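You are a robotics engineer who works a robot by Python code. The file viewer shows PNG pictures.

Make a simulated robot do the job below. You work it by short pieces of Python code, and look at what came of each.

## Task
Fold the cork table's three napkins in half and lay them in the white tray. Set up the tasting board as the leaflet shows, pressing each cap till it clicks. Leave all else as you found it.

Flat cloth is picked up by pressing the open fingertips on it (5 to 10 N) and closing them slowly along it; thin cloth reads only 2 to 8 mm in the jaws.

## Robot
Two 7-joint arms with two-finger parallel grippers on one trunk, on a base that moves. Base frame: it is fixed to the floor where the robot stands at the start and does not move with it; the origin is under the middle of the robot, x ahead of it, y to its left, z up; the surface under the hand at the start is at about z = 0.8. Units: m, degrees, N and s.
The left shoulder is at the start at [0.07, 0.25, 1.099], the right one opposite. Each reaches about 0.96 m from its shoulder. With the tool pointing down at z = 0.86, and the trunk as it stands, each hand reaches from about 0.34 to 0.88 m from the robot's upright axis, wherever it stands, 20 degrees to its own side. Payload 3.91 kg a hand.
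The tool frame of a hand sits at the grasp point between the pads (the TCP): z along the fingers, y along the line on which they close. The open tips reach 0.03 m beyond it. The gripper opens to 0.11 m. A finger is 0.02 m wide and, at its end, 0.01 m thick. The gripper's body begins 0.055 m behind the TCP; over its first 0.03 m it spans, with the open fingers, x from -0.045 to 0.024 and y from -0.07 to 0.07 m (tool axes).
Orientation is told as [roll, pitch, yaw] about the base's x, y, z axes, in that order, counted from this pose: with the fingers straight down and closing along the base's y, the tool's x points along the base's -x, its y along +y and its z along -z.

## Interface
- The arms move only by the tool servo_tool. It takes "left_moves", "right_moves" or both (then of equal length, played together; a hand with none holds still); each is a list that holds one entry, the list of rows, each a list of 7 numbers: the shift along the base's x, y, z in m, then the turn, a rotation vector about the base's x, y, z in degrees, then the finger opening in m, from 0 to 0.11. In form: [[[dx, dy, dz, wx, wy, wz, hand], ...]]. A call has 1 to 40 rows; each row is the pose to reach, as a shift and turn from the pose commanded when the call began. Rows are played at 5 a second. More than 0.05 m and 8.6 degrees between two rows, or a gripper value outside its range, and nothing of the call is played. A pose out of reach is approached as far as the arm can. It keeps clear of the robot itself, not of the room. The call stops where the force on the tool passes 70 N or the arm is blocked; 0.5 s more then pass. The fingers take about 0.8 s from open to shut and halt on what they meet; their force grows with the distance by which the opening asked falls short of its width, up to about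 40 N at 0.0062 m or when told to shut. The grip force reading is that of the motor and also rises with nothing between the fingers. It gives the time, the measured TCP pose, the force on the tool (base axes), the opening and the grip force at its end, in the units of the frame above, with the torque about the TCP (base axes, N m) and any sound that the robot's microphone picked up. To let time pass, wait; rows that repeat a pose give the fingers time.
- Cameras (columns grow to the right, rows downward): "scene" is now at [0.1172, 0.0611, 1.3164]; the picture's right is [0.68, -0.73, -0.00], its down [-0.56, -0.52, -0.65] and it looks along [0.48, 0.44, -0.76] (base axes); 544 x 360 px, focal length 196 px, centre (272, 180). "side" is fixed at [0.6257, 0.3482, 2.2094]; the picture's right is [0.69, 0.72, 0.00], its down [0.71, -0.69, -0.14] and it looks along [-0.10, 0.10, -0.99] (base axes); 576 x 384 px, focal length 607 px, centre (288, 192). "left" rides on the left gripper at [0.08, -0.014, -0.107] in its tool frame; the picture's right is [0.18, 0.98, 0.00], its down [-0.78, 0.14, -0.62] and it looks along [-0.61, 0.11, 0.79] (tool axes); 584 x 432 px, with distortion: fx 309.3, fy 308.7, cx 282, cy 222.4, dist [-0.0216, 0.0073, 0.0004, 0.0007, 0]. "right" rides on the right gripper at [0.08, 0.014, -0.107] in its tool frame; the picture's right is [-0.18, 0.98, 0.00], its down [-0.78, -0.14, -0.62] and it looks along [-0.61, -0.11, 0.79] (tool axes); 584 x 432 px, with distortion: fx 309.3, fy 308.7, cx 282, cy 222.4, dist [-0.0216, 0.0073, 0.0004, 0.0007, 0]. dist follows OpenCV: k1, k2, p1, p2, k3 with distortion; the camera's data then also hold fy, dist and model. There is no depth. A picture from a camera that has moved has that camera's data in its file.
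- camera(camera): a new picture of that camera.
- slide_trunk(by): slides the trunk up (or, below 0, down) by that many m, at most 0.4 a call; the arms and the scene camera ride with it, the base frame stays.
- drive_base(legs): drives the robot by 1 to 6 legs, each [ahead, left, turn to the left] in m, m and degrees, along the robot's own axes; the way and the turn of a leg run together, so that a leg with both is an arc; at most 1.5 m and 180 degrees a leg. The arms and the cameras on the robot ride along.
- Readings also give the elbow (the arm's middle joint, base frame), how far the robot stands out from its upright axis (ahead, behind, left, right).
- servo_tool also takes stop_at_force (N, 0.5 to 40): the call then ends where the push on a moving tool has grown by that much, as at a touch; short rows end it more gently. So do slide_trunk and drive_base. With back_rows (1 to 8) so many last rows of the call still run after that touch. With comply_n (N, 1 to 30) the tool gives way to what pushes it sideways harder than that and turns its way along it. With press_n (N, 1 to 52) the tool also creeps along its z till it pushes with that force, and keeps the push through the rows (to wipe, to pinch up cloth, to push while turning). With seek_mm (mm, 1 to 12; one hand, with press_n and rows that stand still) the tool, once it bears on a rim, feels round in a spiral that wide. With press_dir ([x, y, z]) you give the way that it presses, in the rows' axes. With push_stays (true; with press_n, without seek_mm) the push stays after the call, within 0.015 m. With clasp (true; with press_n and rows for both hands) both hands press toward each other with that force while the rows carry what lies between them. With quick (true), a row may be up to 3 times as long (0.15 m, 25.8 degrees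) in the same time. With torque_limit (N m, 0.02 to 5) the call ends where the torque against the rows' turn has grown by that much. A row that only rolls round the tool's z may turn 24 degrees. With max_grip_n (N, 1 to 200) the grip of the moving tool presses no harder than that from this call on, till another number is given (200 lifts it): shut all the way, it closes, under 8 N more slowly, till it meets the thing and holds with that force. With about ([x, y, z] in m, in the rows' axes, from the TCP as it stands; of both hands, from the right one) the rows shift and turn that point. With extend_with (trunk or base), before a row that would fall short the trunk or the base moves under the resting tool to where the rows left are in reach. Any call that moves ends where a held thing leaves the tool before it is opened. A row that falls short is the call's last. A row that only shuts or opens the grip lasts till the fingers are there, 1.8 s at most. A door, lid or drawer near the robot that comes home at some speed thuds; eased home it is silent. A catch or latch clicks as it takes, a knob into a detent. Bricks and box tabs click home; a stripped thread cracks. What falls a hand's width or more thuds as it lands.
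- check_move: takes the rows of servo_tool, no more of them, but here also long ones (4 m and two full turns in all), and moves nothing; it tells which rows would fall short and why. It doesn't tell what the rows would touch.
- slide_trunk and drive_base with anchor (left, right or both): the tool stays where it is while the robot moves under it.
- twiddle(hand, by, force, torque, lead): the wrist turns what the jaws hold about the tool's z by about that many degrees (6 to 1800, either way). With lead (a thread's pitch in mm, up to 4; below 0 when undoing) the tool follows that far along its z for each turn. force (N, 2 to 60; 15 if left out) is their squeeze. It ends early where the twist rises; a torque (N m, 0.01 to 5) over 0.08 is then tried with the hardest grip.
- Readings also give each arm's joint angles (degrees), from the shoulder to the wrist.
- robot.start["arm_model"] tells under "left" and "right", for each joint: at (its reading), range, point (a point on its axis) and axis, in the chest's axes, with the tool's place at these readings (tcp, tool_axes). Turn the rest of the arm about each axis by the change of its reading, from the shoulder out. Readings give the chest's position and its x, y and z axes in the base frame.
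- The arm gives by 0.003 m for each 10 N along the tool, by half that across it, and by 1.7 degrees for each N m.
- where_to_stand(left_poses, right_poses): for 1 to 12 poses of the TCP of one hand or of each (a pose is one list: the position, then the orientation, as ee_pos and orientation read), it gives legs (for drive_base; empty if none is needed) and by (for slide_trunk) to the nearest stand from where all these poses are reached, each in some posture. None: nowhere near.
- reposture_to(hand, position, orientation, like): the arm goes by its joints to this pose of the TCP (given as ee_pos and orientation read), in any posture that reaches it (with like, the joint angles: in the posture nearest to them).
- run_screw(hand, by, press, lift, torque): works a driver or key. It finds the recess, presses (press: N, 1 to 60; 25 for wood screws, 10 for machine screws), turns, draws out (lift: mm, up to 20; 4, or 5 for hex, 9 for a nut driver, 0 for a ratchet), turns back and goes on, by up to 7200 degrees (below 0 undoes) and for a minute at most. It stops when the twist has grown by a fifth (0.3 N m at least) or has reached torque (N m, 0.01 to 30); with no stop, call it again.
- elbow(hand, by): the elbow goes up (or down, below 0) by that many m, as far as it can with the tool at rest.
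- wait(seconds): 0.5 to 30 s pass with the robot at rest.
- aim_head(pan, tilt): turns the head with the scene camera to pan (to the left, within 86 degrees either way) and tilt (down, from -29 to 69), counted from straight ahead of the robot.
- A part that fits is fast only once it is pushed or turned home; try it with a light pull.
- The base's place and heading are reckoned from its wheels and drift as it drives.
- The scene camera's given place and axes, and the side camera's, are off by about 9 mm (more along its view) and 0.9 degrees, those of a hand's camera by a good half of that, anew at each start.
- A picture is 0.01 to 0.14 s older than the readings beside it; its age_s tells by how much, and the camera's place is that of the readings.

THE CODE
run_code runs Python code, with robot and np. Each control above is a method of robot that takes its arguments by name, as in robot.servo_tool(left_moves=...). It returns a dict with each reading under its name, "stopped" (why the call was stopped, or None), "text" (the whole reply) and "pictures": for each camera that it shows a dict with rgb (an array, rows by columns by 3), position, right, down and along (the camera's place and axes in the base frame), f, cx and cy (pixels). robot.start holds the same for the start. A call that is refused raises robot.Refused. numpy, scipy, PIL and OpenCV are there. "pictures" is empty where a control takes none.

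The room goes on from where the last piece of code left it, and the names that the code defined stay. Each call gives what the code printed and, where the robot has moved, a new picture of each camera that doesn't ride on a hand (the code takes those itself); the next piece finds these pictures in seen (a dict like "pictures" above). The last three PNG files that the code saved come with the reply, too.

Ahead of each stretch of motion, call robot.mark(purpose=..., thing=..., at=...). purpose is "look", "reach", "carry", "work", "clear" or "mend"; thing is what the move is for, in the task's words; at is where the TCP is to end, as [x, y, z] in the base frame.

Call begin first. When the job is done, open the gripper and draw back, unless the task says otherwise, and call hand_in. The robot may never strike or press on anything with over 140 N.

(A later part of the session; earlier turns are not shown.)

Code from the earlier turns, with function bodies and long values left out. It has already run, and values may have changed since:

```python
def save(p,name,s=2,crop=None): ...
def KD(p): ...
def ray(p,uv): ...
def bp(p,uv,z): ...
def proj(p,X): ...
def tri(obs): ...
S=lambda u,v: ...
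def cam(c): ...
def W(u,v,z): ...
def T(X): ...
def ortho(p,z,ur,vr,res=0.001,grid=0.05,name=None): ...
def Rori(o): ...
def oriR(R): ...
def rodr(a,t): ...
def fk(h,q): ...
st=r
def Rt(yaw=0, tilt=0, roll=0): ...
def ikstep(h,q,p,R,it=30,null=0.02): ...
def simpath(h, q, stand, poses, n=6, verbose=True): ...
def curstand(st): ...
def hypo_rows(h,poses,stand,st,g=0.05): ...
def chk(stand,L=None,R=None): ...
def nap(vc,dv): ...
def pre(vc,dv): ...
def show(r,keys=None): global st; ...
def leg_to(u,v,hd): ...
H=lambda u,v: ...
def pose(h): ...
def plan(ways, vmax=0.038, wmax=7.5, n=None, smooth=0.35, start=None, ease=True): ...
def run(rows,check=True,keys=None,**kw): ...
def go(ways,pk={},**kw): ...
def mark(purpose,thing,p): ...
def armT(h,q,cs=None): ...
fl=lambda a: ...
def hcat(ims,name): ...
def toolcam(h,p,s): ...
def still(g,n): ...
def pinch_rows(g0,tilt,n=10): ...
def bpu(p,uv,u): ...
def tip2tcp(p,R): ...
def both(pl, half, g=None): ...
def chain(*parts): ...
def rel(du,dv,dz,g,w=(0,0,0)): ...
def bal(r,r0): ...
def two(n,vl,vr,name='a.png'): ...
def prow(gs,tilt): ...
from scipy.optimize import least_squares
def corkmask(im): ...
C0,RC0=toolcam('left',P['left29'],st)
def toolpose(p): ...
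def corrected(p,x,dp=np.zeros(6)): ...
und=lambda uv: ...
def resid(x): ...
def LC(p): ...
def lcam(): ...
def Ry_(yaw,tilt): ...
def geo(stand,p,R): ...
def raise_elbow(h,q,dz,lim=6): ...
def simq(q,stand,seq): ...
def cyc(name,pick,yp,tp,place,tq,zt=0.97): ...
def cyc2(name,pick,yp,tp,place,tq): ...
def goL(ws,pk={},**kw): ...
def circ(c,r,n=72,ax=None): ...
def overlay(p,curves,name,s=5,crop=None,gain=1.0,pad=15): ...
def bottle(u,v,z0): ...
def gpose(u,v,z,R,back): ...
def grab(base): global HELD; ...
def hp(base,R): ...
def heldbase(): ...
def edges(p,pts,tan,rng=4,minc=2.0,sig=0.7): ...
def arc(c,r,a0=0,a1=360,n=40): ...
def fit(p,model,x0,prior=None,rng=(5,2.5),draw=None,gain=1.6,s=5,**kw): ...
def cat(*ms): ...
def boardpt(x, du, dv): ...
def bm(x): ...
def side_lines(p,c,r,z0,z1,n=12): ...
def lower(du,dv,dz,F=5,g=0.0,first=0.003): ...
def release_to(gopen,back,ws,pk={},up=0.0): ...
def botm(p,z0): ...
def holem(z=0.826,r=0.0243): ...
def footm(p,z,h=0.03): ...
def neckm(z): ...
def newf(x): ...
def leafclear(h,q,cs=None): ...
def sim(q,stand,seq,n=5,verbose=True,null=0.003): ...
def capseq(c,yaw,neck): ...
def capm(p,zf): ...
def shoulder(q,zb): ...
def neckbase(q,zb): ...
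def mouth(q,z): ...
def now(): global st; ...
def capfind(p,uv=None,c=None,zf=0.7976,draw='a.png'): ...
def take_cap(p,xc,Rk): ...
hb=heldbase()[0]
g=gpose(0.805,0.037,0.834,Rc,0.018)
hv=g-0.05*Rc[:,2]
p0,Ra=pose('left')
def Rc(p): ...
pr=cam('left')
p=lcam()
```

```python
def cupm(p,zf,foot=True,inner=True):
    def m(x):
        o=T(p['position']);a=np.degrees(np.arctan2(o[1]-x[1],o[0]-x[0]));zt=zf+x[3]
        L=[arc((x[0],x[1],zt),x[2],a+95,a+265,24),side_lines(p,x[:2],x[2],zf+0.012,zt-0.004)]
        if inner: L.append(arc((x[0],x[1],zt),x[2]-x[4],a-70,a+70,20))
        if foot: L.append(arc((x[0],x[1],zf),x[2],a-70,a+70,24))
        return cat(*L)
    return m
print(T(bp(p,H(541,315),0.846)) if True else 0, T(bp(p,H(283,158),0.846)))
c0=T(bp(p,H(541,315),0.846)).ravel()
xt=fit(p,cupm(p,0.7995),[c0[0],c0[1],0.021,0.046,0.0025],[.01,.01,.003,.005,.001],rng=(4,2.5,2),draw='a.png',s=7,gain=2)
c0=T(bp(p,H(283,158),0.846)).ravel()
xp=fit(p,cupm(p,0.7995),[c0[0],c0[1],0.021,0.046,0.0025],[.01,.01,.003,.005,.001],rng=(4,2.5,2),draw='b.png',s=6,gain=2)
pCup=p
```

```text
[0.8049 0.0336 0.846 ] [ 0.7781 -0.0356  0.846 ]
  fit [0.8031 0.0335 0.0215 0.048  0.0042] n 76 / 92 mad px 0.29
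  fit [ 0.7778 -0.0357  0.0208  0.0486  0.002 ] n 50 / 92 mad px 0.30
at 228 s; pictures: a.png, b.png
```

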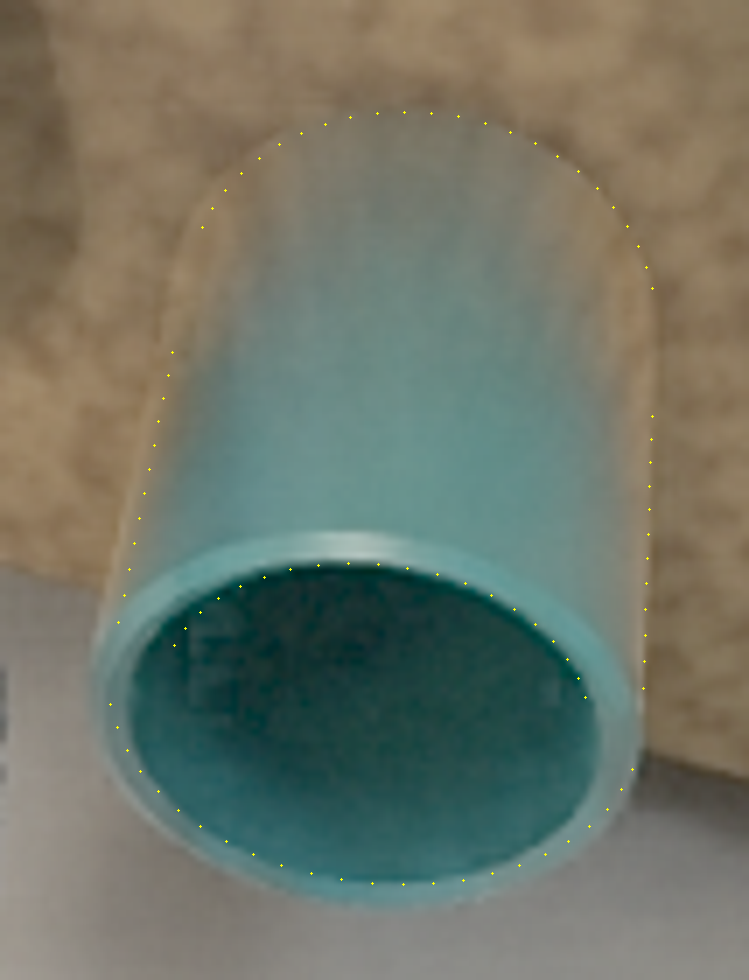

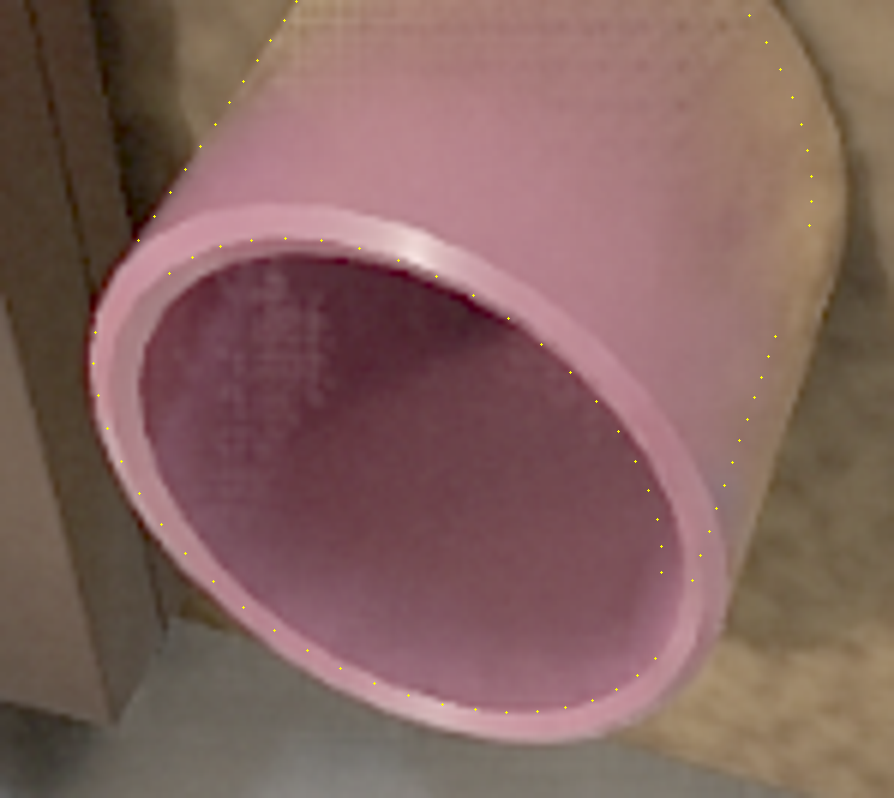

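```python
def cupm(p,zf,foot=True,sides=True):
    def m(x):
        o=T(p['position']);a=np.degrees(np.arctan2(o[1]-x[1],o[0]-x[0]));zt=zf+x[3]
        L=[arc((x[0],x[1],zt),x[4],0,351,40)]
        if sides: L.append(side_lines(p,x[:2],x[2],zf+0.012,zt-0.004))
        if foot: L.append(arc((x[0],x[1],zf),x[2],a-70,a+70,24))
        return cat(*L)
    return m
xt=fit(p,cupm(p,0.7995),[0.8035,0.0333,0.0222,0.047,0.019],[.01,.01,.001,.005,.002],rng=(3,2,1.5),draw='a.png',s=7,gain=2)
xp=fit(p,cupm(p,0.7995),[0.7775,-0.0352,0.0222,0.047,0.019],[.01,.01,.001,.005,.002],rng=(4,2.5,1.5),draw='b.png',s=6,gain=2)
```

```text
fit [0.8041 0.033  0.0225 0.0492 0.0191] n 87 / 88 mad px 0.11
  fit [ 0.7781 -0.0341  0.0223  0.0495  0.0191] n 70 / 88 mad px 0.10
at 228 s; pictures: a.png, b.png
```

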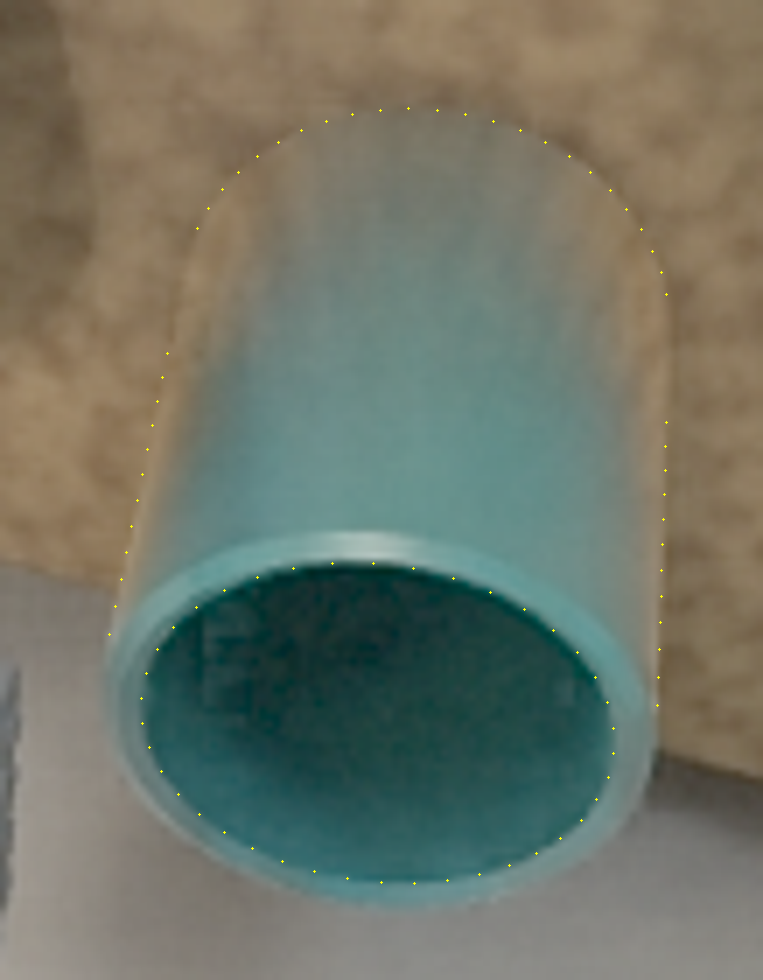

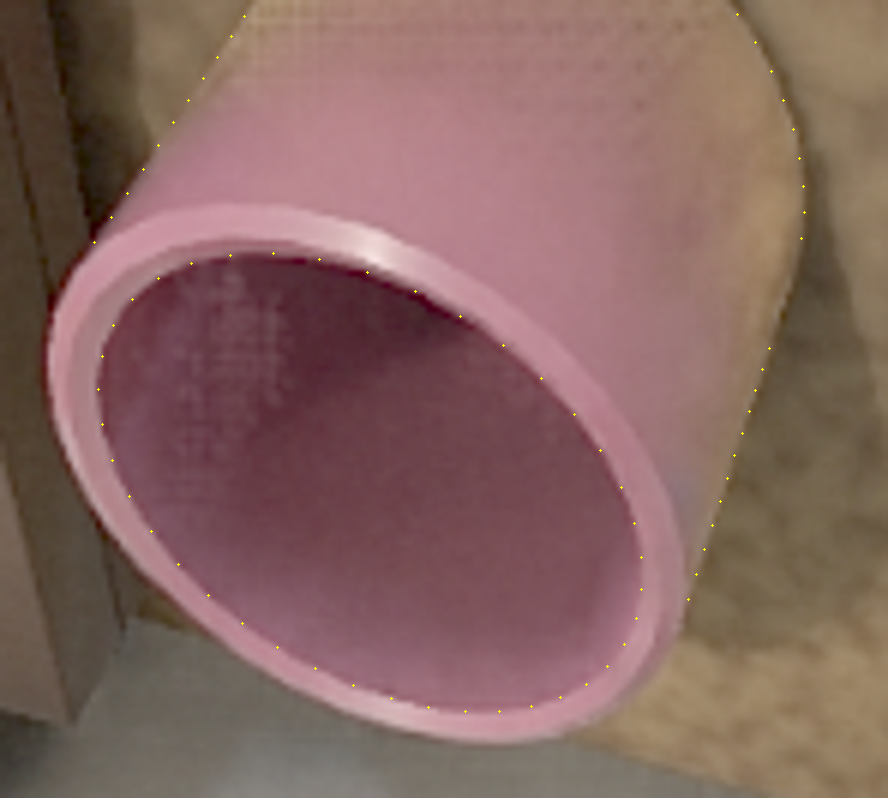

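```python
Rcup=Ry_(16,22);g=gpose(xt[0],xt[1],0.8355,Rcup,0.018)
mark('reach','teal cup',g)
goL([(g-0.028*Rcup[:,2],Ry_(15,22),0.054),(g,Rcup,0.054)],pk=dict(vmax=0.025))
p2=lcam();save(p2,'c.png',2)
x2=fit(p2,cupm(p2,0.7995,sides=False),xt,[.01,.01,.0003,.001,.0003],rng=(4,2,1.5),draw='a.png',s=5,gain=2)
p0,Ra=pose('left');print(Ra.T@(np.array([x2[0],x2[1],0.8355])-p0))
```

```text
stopped: None  t 229.6
  * left joints allow a turn about the tool's z of : [300.0, -150.0]
  left T [0.7967 0.031  0.8524] ori [0.0, -21.9, 40.1] F [0.4, -0.4, 1.1] M [0.01, 0.1, 0.04] w 0.0542 gf 0.0 q [ 56.  54. -98.  90.  41. -59. 107.] elb [0.64 0.3  1.25]
  leaflet clearance [0.117 0.064 0.182 0.22  0.025]
  fit [0.804  0.0332 0.0224 0.0499 0.0192] n 64 / 64 mad px 0.08
[-0.0008  0.0001  0.0185]
at 230 s; pictures: scene, side, c.png, a.png
```

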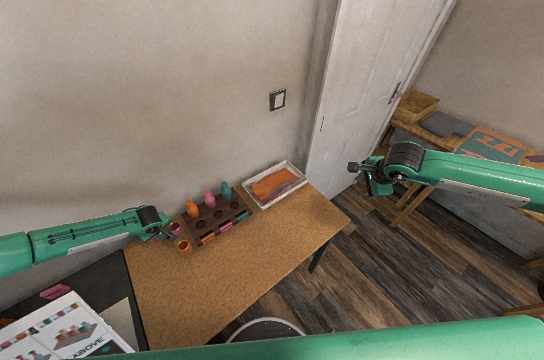

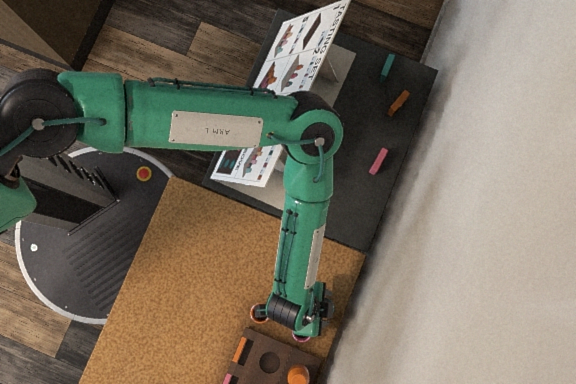

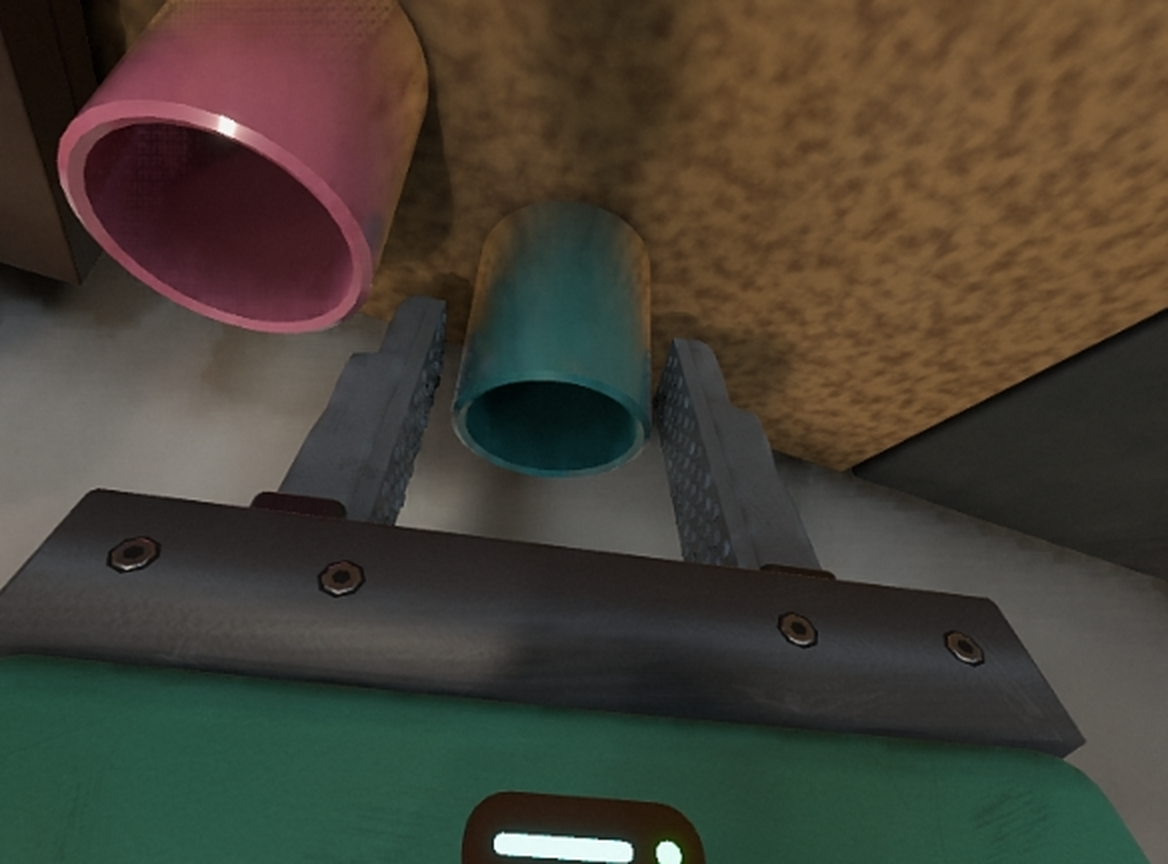

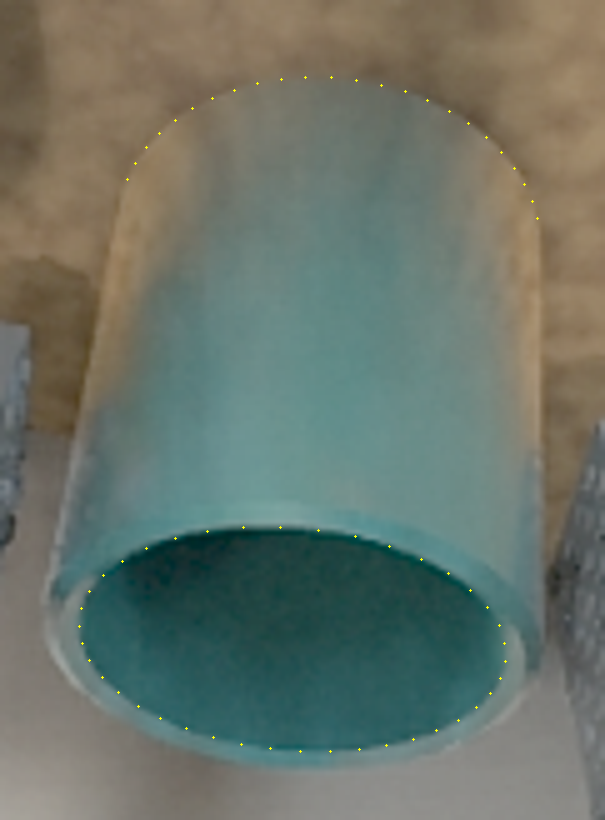

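```python
run({'left':still(0.0,1)},check=False,max_grip_n=25)
assert 0.040<st['left_grip_width']<0.047
p3=lcam();x3=fit(p3,cupm(p3,0.7995,sides=False),x2,[.01,.01,.0003,.001,.0003],rng=(4,2,1.5))
grab((x3[0],x3[1],0.7995));XCUP=x3.copy()
R22=Ry_(0,22);tgt=hp((0.7392,-0.2935,0.834),R22)
mark('carry','teal cup',hp((0.7395,-0.2935,0.813),R22))
goL([(hp((0.799,0.035,0.835),Rcup),Rcup,0),(hp((0.76,0.01,0.870),Ry_(12,22)),Ry_(12,22),0),(hp((0.735,-0.12,0.868),Ry_(5,22)),Ry_(5,22),0),(hp((0.738,-0.275,0.850),R22),R22,0),(tgt,R22,0)])
p=lcam();save(p,'c.png',2);hb=heldbase()[0];print(heldbase())
xh=fit(p,lambda x:arc((x[0],x[1],0.824),x[2],100,260),[0.7395,-0.2935,0.0234],[.01,.01,.001],rng=(5,2.5,1.5),draw='a.png',s=6,gain=2.2,minc=1.0)
xf=fit(p,cupm(p,hb[2],sides=False),[hb[0],hb[1],*XCUP[2:]],[.01,.01,.0003,.001,.0003],rng=(4,2,1.5),draw='b.png',s=5,gain=2)
```

```text
stopped: None  t 230.4
  * left_mean force : [0.46, -0.34, 1.13]
  * right_mean force : [0.01, 0.17, 0.48]
  * left joints allow a turn about the tool's z of : [300.0, -150.0]
  left T [0.7974 0.0303 0.8524] ori [0.1, -21.8, 40.1] F [0.4, -0.4, 1.0] M [-0.03, 0.08, 0.03] w 0.0428 gf 23.2 q [ 56.  54. -98.  90.  41. -59. 107.] elb [0.64 0.3  1.25]
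  fit [0.8041 0.0323 0.0223 0.05   0.0191] n 62 / 64 mad px 0.12
held at (array([ 0.0132, -0.    ,  0.0517]), array([-0.3714,  0.0016, -0.9285]))
stopped: None  t 234.2
  * left joints allow a turn about the tool's z of : [280.0, -120.0]
  left T [ 0.7319 -0.2931  0.8867] ori [0.0, -22.2, 24.0] F [0.9, -0.1, 0.8] M [-0.02, 0.19, 0.03] w 0.0425 gf 23.2 q [ 63.  18. -96.  71.  45. -70.  99.] elb [0.64 0.05 1.21]
  leaflet clearance [0.145 0.159 0.448 0.443 0.104]
(array([ 0.7392, -0.2931,  0.8339]), array([-0.007 ,  0.0016,  1.    ]))
  fit [ 0.7408 -0.2947  0.0237] n 40 / 40 mad px 0.17
  fit [ 0.7386 -0.2931  0.0223  0.0499  0.0192] n 62 / 64 mad px 0.07
at 234 s; pictures: scene, side, c.png, a.png, b.png
```

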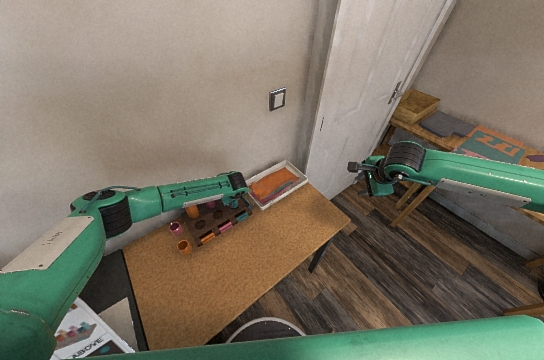

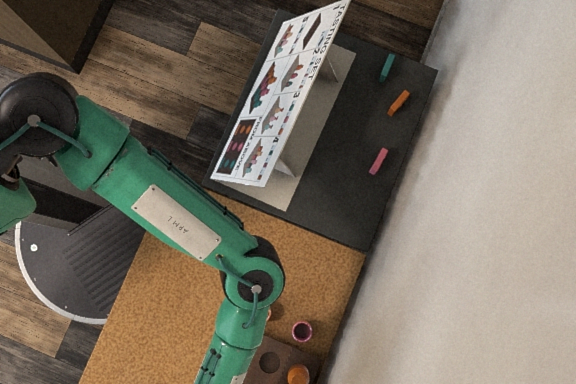

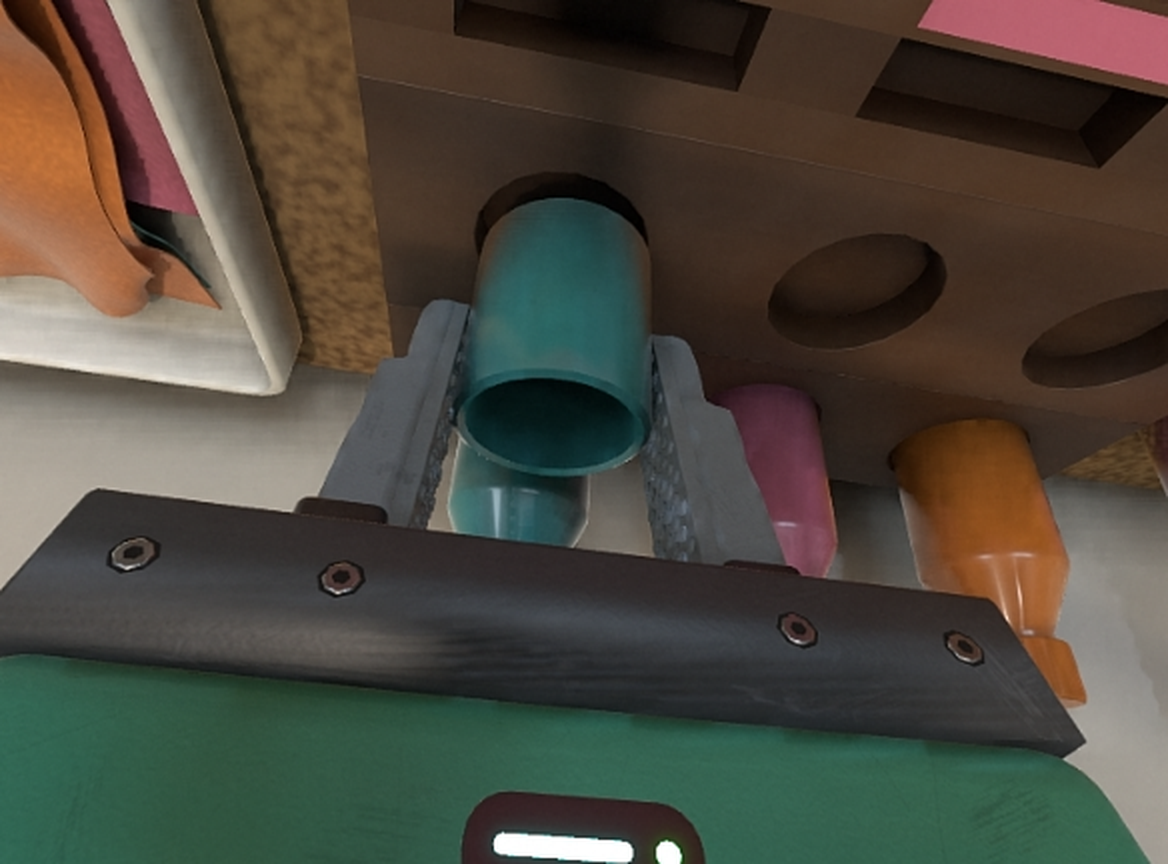

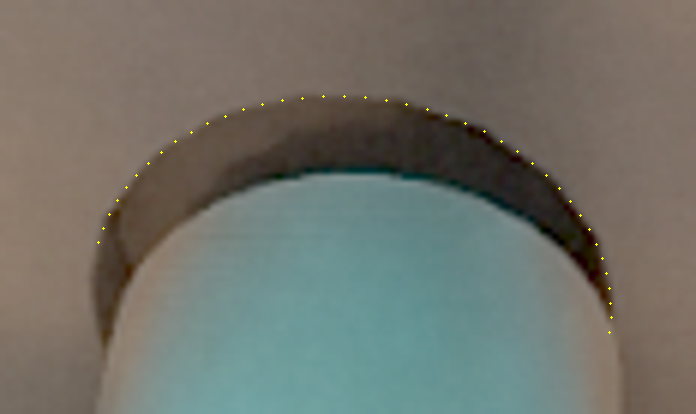

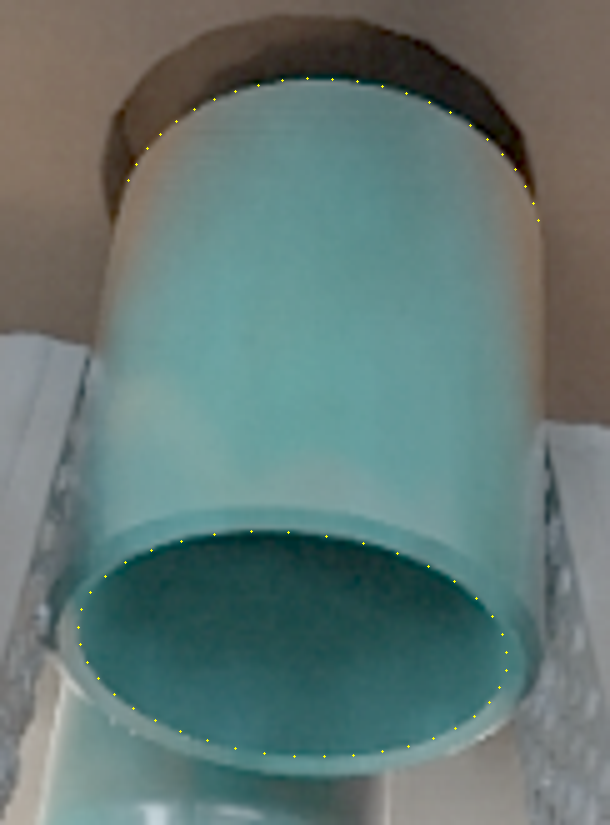

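```python
pHole=p
lower(0.0022,-0.0016,0.025,F=5)
p=lcam();save(p,'c.png',2)
```

```text
stopped: stopped in row 6 (left hand): the force on the tool changed by as much as was asked; the commanded pose now lies on the row's line, as far along as the tool got  t 236.1
  * left joints allow a turn about the tool's z of : [280.0, -120.0]
  * stopped in row 6 (left hand) : the force on the tool changed by as much as was asked; the commanded pose now lies on the row's line, as far along as the tool got
  left T [ 0.7342 -0.2948  0.8656] ori [-0.1, -22.1, 24.0] F [0.7, -0.8, 1.4] M [0.02, 0.16, 0.05] w 0.0425 gf 22.8 q [ 61.  17. -96.  68.  44. -68.  98.] elb [0.64 0.05 1.2 ]
  held base [ 0.7414 -0.2949  0.8127]
at 236 s; pictures: scene, side, c.png
```

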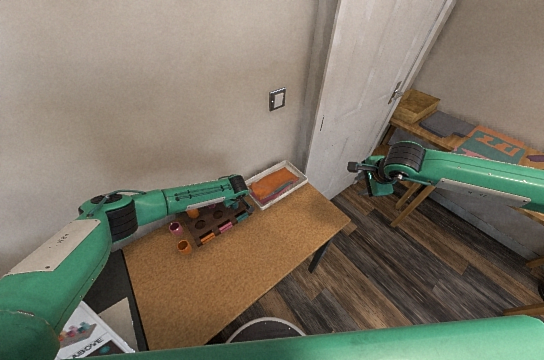

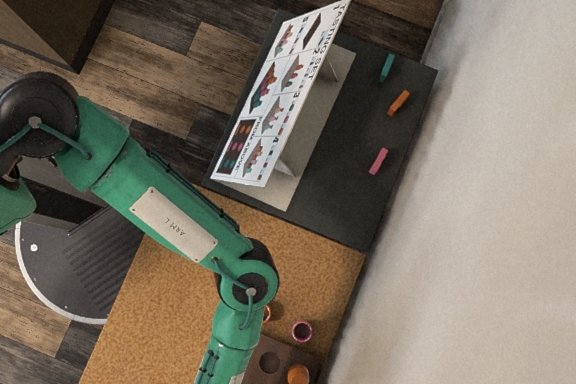

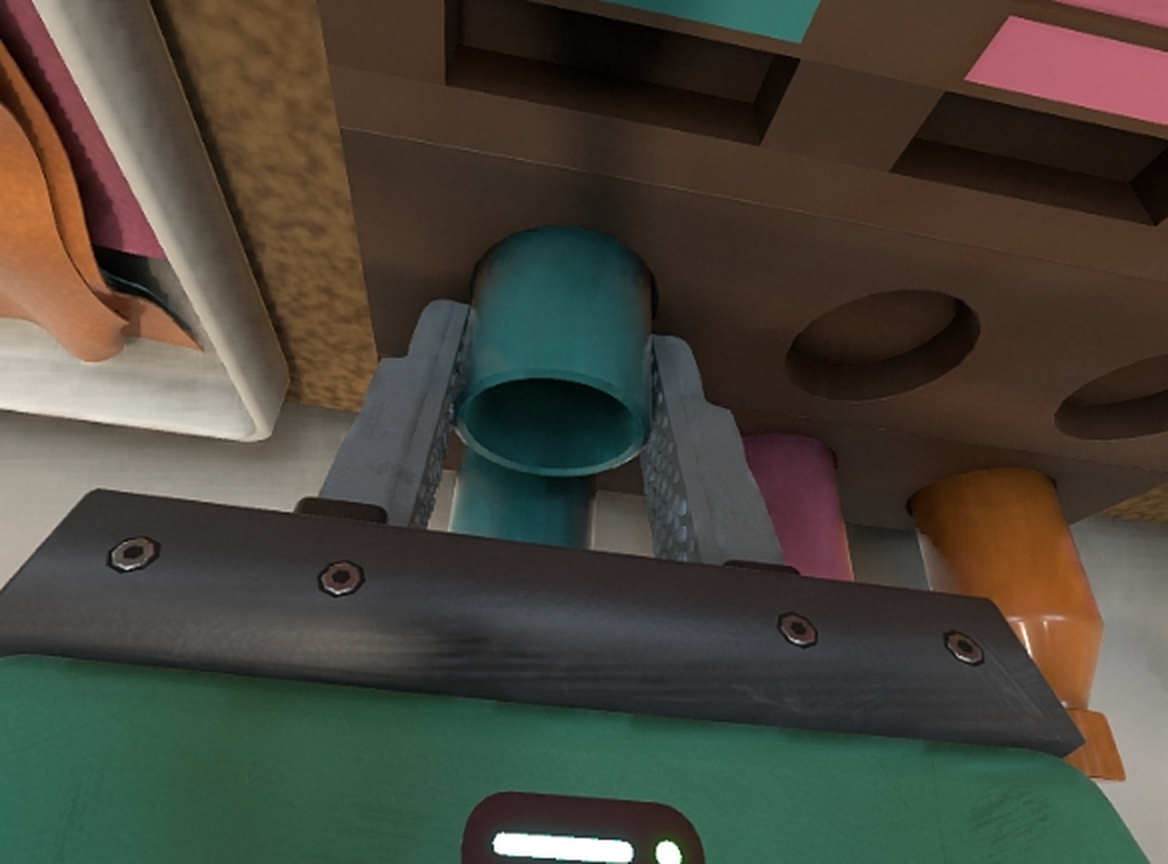

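```python
pSeat=p
for px in [(132,10),(183,238)]: print('board edge top',T(bp(pCup,H(*px),0.824)))
for px in [(176,10),(200,205)]: print('board edge foot',T(bp(pCup,H(*px),0.7995)))
def boxpts(p,R,op):
    B=np.array([[x,y,z] for x in np.linspace(-0.045,0.024,8) for y in np.linspace(-0.07,0.07,15) for z in(-0.055,-0.07,-0.085)])
    Fg=np.array([[x,s*(op/2+t),z] for x in(-0.01,0,0.01) for s in(-1,1) for z in np.linspace(-0.055,0.03,18) for t in (0,0.01 if z>0.012 else 0.019)])
    return p+B@R.T,p+Fg@R.T
def cyl(X,c,r,zt):
    d=np.hypot(X[:,0]-c[0],X[:,1]-c[1])-r;h=X[:,2]-zt
    return np.where(h>0,np.hypot(np.clip(d,0,None),h),d).min()
for yw in (0,-15,-25,-35,-45):
    R_=Ry_(yw,22);g=gpose(xp[0],xp[1],0.8365,R_,0.018);B,Fg=boxpts(g,R_,0.054);A=np.vstack([B,Fg])
    low=Fg[Fg[:,2]<0.826]
    print(yw,'bottle',min(cyl(A,(0.8085,-0.123),0.016,0.919),cyl(A,(0.8085,-0.123),0.023,0.885)).round(3),'orange cup',cyl(A,(0.678,-0.03),0.0225,0.85).round(3),'finger v',low[:,1].min().round(4),'zmin',Fg[:,2].min().round(4),'umax',A[:,0].max().round(3))
    sim(st['left_joint angles'],curstand(st),[('g',g,R_)])
```

```text
board edge top [ 0.7705 -0.0729  0.824 ]
board edge top [ 0.8397 -0.0744  0.824 ]
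board edge foot [ 0.7834 -0.0751  0.7995]
board edge foot [ 0.8497 -0.0793  0.7995]
0 bottle 0.009 orange cup 0.053 finger v -0.0711 zmin 0.8216 umax 0.793
  g       err 0.000 [ 57.  49. -99.  90.  39. -57.  97.] elb [0.64 0.27 1.24] clear [0.091 0.069 0.213 0.252 0.058]
-15 bottle 0.023 orange cup 0.052 finger v -0.071 zmin 0.8216 umax 0.81
  g       err 0.000 [  58.   51. -102.   91.   39.  -49.   84.] elb [0.64 0.28 1.25] clear [0.097 0.069 0.196 0.221 0.045]
-25 bottle 0.035 orange cup 0.05 finger v -0.0695 zmin 0.8216 umax 0.821
  g       err 0.000 [  60.   53. -104.   91.   40.  -44.   74.] elb [0.64 0.28 1.26] clear [0.098 0.069 0.187 0.204 0.036]
-35 bottle 0.042 orange cup 0.043 finger v -0.067 zmin 0.8216 umax 0.83
  g       err 0.000 [  61.   53. -107.   91.   43.  -38.   62.] elb [0.64 0.29 1.26] clear [0.1   0.072 0.18  0.19  0.029]
-45 bottle 0.048 orange cup 0.037 finger v -0.0634 zmin 0.8216 umax 0.838
  g       err 0.000 [  64.   54. -110.   90.   49.  -33.   50.] elb [0.65 0.29 1.27] clear [0.102 0.076 0.176 0.181 0.022]
at 236 s; pictures: none, as the robot has not moved
```

```python
Rcup=Ry_(-30,22);g=gpose(xp[0],xp[1],0.837,Rcup,0.018);hv=g-0.048*Rcup[:,2]
p0,Ra=pose('left')
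mark('clear','teal cup',p0-0.04*Ra[:,2])
run({'left':still(0.055,1)},check=False)
mark('reach','pink cup',g)
goL([(p0-0.04*Ra[:,2],Ra,0.055),(np.array([0.722,-0.17,0.915]),Ry_(-12,22),0.055),(hv,Rcup,0.055)])
p=lcam();save(p,'c.png',2)
xp2=fit(p,cupm(p,0.7995),[xp[0],xp[1],*XCUP[2:]],[.01,.01,.0003,.001,.0003],rng=(5,2.5,1.5),draw='a.png',s=6,gain=2)
```

```text
stopped: None  t 236.7
  * left_mean force : [0.72, -0.54, 1.22]
  * right_mean force : [-0.21, -0.05, 0.63]
  * left joints allow a turn about the tool's z of : [280.0, -120.0]
  left T [ 0.7344 -0.2946  0.8655] ori [0.0, -22.1, 24.0] F [0.8, -0.4, 1.1] M [0.02, 0.15, 0.04] w 0.0545 gf 0.1 q [ 61.  17. -96.  68.  44. -68.  98.] elb [0.64 0.05 1.2 ]
stopped: None  t 239.2
  * left joints allow a turn about the tool's z of : [270.0, -190.0]
  left T [ 0.7573 -0.021   0.8978] ori [0.1, -22.2, -6.0] F [1.1, -0.7, 1.2] M [0.09, 0.2, 0.03] w 0.0545 gf 0.2 q [  64.   59. -106.  102.   41.  -46.   70.] elb [0.64 0.32 1.29]
  leaflet clearance [0.154 0.08  0.16  0.166 0.054]
  fit [ 0.7781 -0.0345  0.0223  0.0495  0.0191] n 88 / 88 mad px 0.10
at 239 s; pictures: scene, side, c.png, a.png
```

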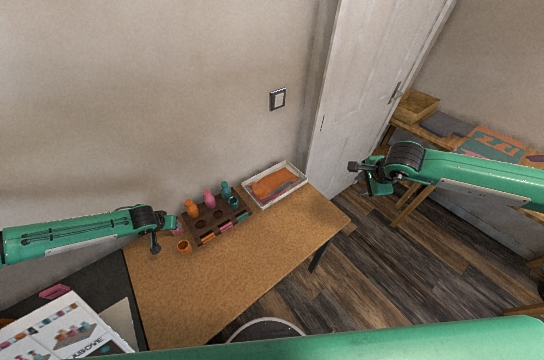

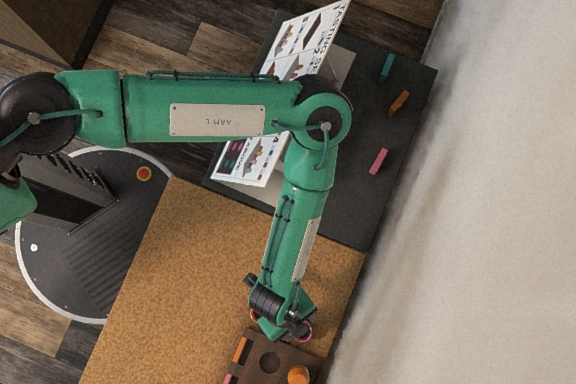

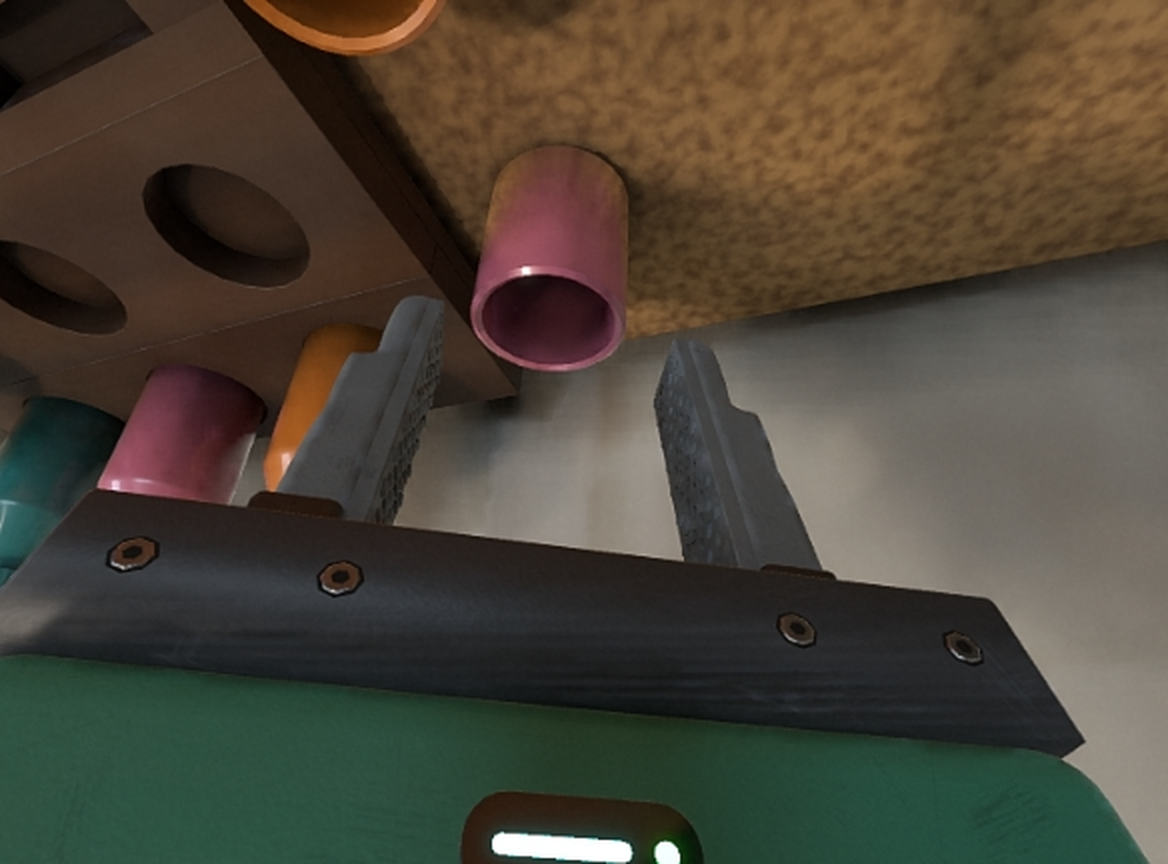

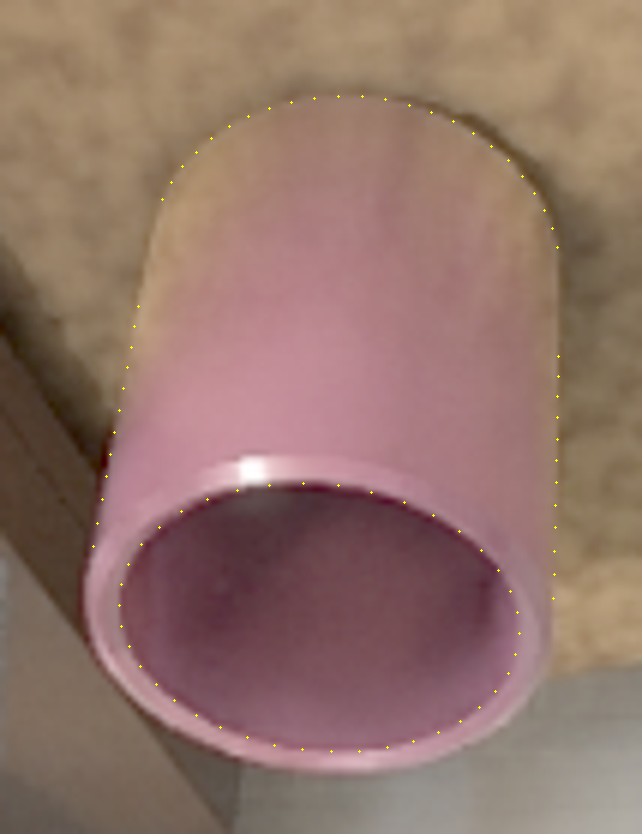

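```python
pCup2=p
def take_cup(x,R_):
    g=gpose(x[0],x[1],0.837,R_,0.018)
    goL([(g,R_,0.055)],pk=dict(vmax=0.025))
    p2=lcam();x2=fit(p2,cupm(p2,0.7995,sides=False),[x[0],x[1],*XCUP[2:]],[.01,.01,.0003,.001,.0003],rng=(4,2,1.5))
    p0,Ra=pose('left');d=Ra.T@(np.array([x2[0],x2[1],0.837])-p0);print(d);assert abs(d[0])<0.003 and abs(d[1])<0.003
    run({'left':still(0.0,1)},check=False,max_grip_n=25)
    assert 0.040<st['left_grip_width']<0.047
    p3=lcam();x3=fit(p3,cupm(p3,0.7995,sides=False),x2,[.01,.01,.0003,.001,.0003],rng=(4,2,1.5))
    grab((x3[0],x3[1],0.7995));return x3
def over_hole(c):
    p=lcam();save(p,'c.png',2);hb=heldbase()[0];print(heldbase())
    xh=fit(p,lambda x:arc((x[0],x[1],0.824),x[2],100,260),[c[0],c[1],0.0237],[.01,.01,.0005],rng=(5,2.5,1.5),draw='a.png',s=6,gain=2.2,minc=1.0)
    xf=fit(p,cupm(p,hb[2],sides=False),[hb[0],hb[1],*XCUP[2:]],[.01,.01,.0003,.001,.0003],rng=(4,2,1.5),draw='b.png',s=5,gain=2)
    print('offset',xh[:2]-xf[:2]);return p,xh[:2]-xf[:2]
x3=take_cup(xp2,Rcup)
tgt=hp((0.7405,-0.2092,0.834),R22)
mark('carry','pink cup',hp((0.7408,-0.2092,0.813),R22))
goL([(hp((0.774,-0.033,0.828),Rcup),Rcup,0),(hp((0.749,-0.06,0.850),Ry_(-22,22)),Ry_(-22,22),0),(hp((0.740,-0.135,0.853),Ry_(-9,22)),Ry_(-9,22),0),(hp((0.7403,-0.20,0.845),R22),R22,0),(tgt,R22,0)])
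p,off=over_hole((0.7405,-0.2092))
```

```text
stopped: None  t 240.4
  * left joints allow a turn about the tool's z of : [270.0, -190.0]
  left T [ 0.7718 -0.0315  0.8543] ori [0.1, -22.1, -5.9] F [1.3, -1.1, 1.4] M [0.13, 0.23, 0.06] w 0.0545 gf 0.0 q [  60.   54. -105.   93.   40.  -42.   70.] elb [0.65 0.29 1.26]
  leaflet clearance [0.129 0.068 0.177 0.191 0.039]
  fit [ 0.7784 -0.0343  0.0224  0.0499  0.0191] n 64 / 64 mad px 0.07
[-0.0001  0.0007  0.0187]
stopped: None  t 241.3
  * left_mean force : [1.32, -1.14, 1.45]
  * right_mean force : [-0.31, 0.15, 0.87]
  * left joints allow a turn about the tool's z of : [270.0, -190.0]
  left T [ 0.7718 -0.0316  0.8545] ori [0.1, -21.9, -5.9] F [1.4, -1.2, 1.4] M [0.12, 0.23, 0.05] w 0.043 gf 22.5 q [  61.   54. -105.   93.   40.  -42.   70.] elb [0.65 0.29 1.26]
  fit [ 0.7779 -0.0349  0.0224  0.0499  0.0191] n 64 / 64 mad px 0.07
held at (array([0.0141, 0.0001, 0.0536]), array([-0.373 ,  0.0016, -0.9278]))
stopped: None  t 243.3
  * left joints allow a turn about the tool's z of : [290.0, -130.0]
  left T [ 0.7329 -0.2095  0.8893] ori [0.0, -22.1, 23.9] F [0.5, -0.3, 0.9] M [0.0, 0.14, 0.02] w 0.043 gf 22.5 q [ 61.  30. -97.  85.  42. -70. 102.] elb [0.66 0.13 1.22]
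  leaflet clearance [0.107 0.121 0.366 0.364 0.103]
(array([ 0.74  , -0.2094,  0.8343]), array([-0.0035,  0.0016,  1.    ]))
  fit [ 0.7395 -0.2094  0.0236] n 40 / 40 mad px 0.10
  fit [ 0.7395 -0.2094  0.0223  0.05    0.0191] n 61 / 64 mad px 0.07
offset [-0.  0.]
at 243 s; pictures: scene, side, c.png, a.png, b.png
```

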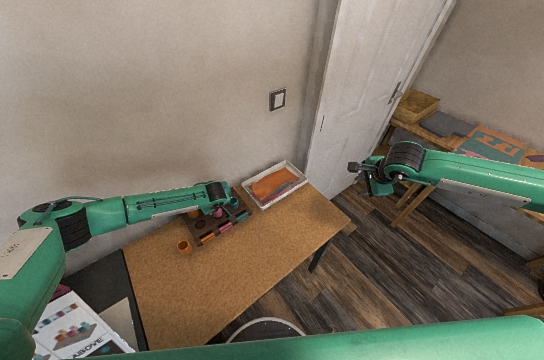

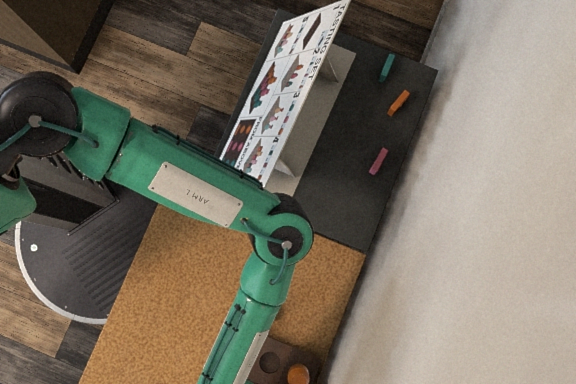

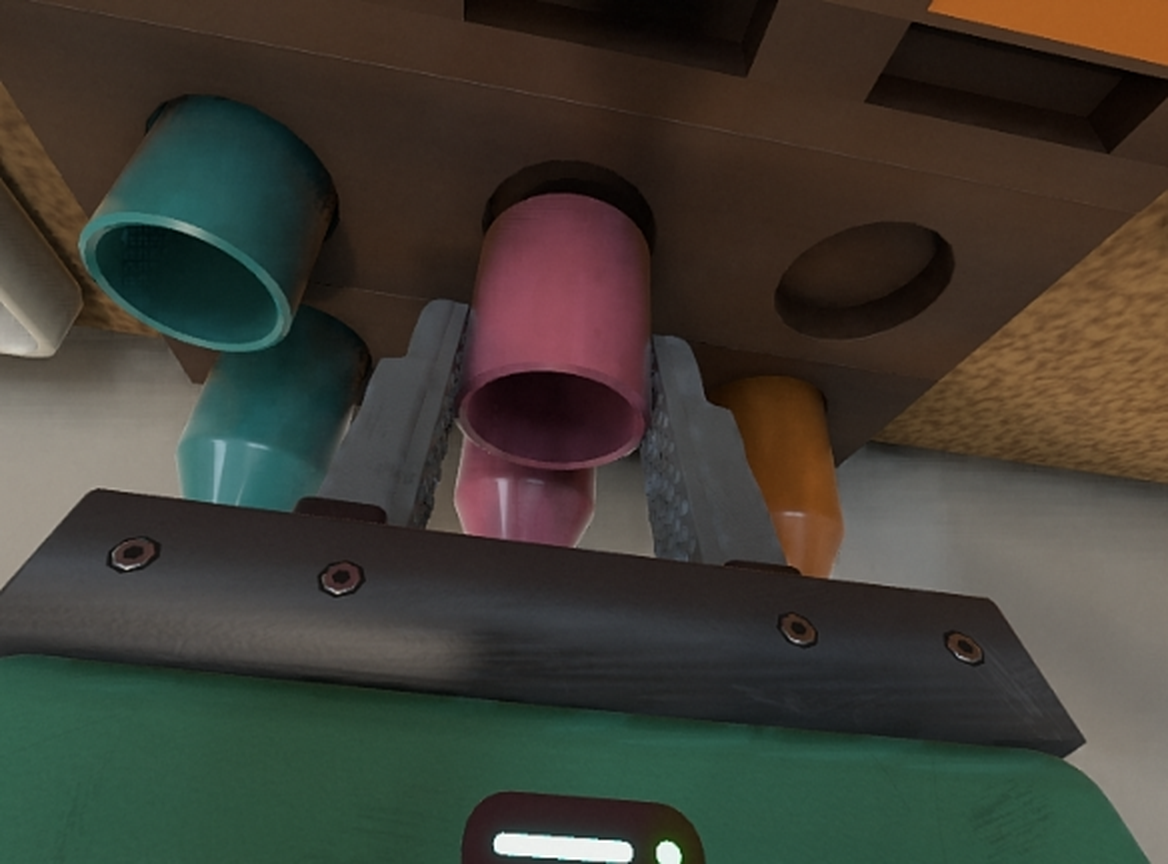

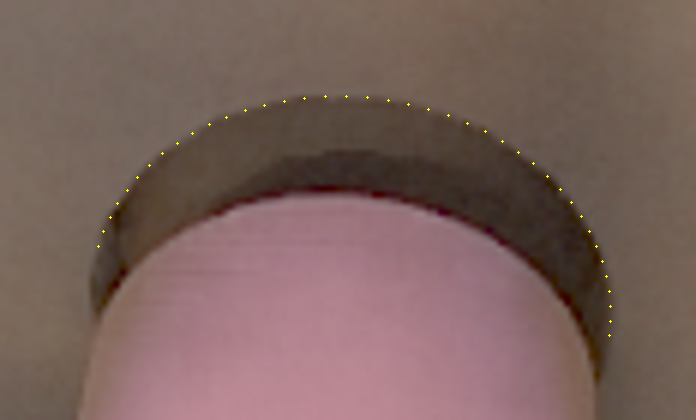

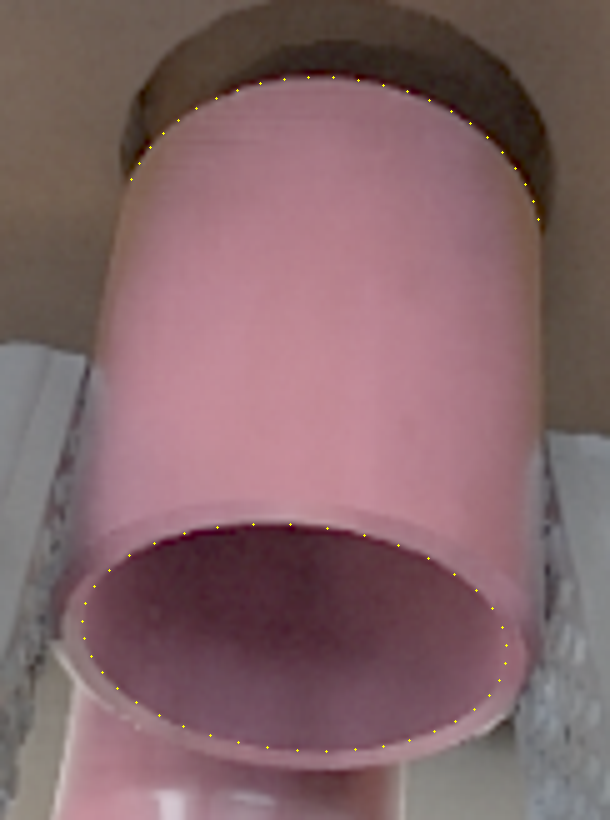

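```python
pHole2=p
lower(0.0002,0.0,0.025,F=5)
pSeat2=lcam();save(pSeat2,'c.png',2)
P_=np.array([T(bp(pCup2,H(*px),0.8495)).ravel()[:2] for px in [(250,4),(280,28),(320,48),(360,54),(400,45),(430,25),(444,3)]])
so=least_squares(lambda x:np.hypot(*(P_-x).T)-0.0222,[0.677,-0.033]);print(so.x,so.fun);co=so.x
```

```text
stopped: stopped in row 6 (left hand): the force on the tool changed by as much as was asked; the commanded pose now lies on the row's line, as far along as the tool got  t 245.2
  * left joints allow a turn about the tool's z of : [290.0, -130.0]
  * stopped in row 6 (left hand) : the force on the tool changed by as much as was asked; the commanded pose now lies on the row's line, as far along as the tool got
  left T [ 0.7335 -0.2095  0.8672] ori [0.0, -22.1, 23.8] F [1.0, -0.3, 1.2] M [0.04, 0.19, 0.04] w 0.043 gf 22.1 q [ 59.  29. -97.  82.  41. -68. 101.] elb [0.65 0.13 1.2 ]
  held base [ 0.7407 -0.2094  0.8122]
[ 0.6766 -0.0322] [-0.0001  0.      0.0002 -0.     -0.0001  0.0001 -0.0001]
at 245 s; pictures: scene, side, c.png
```

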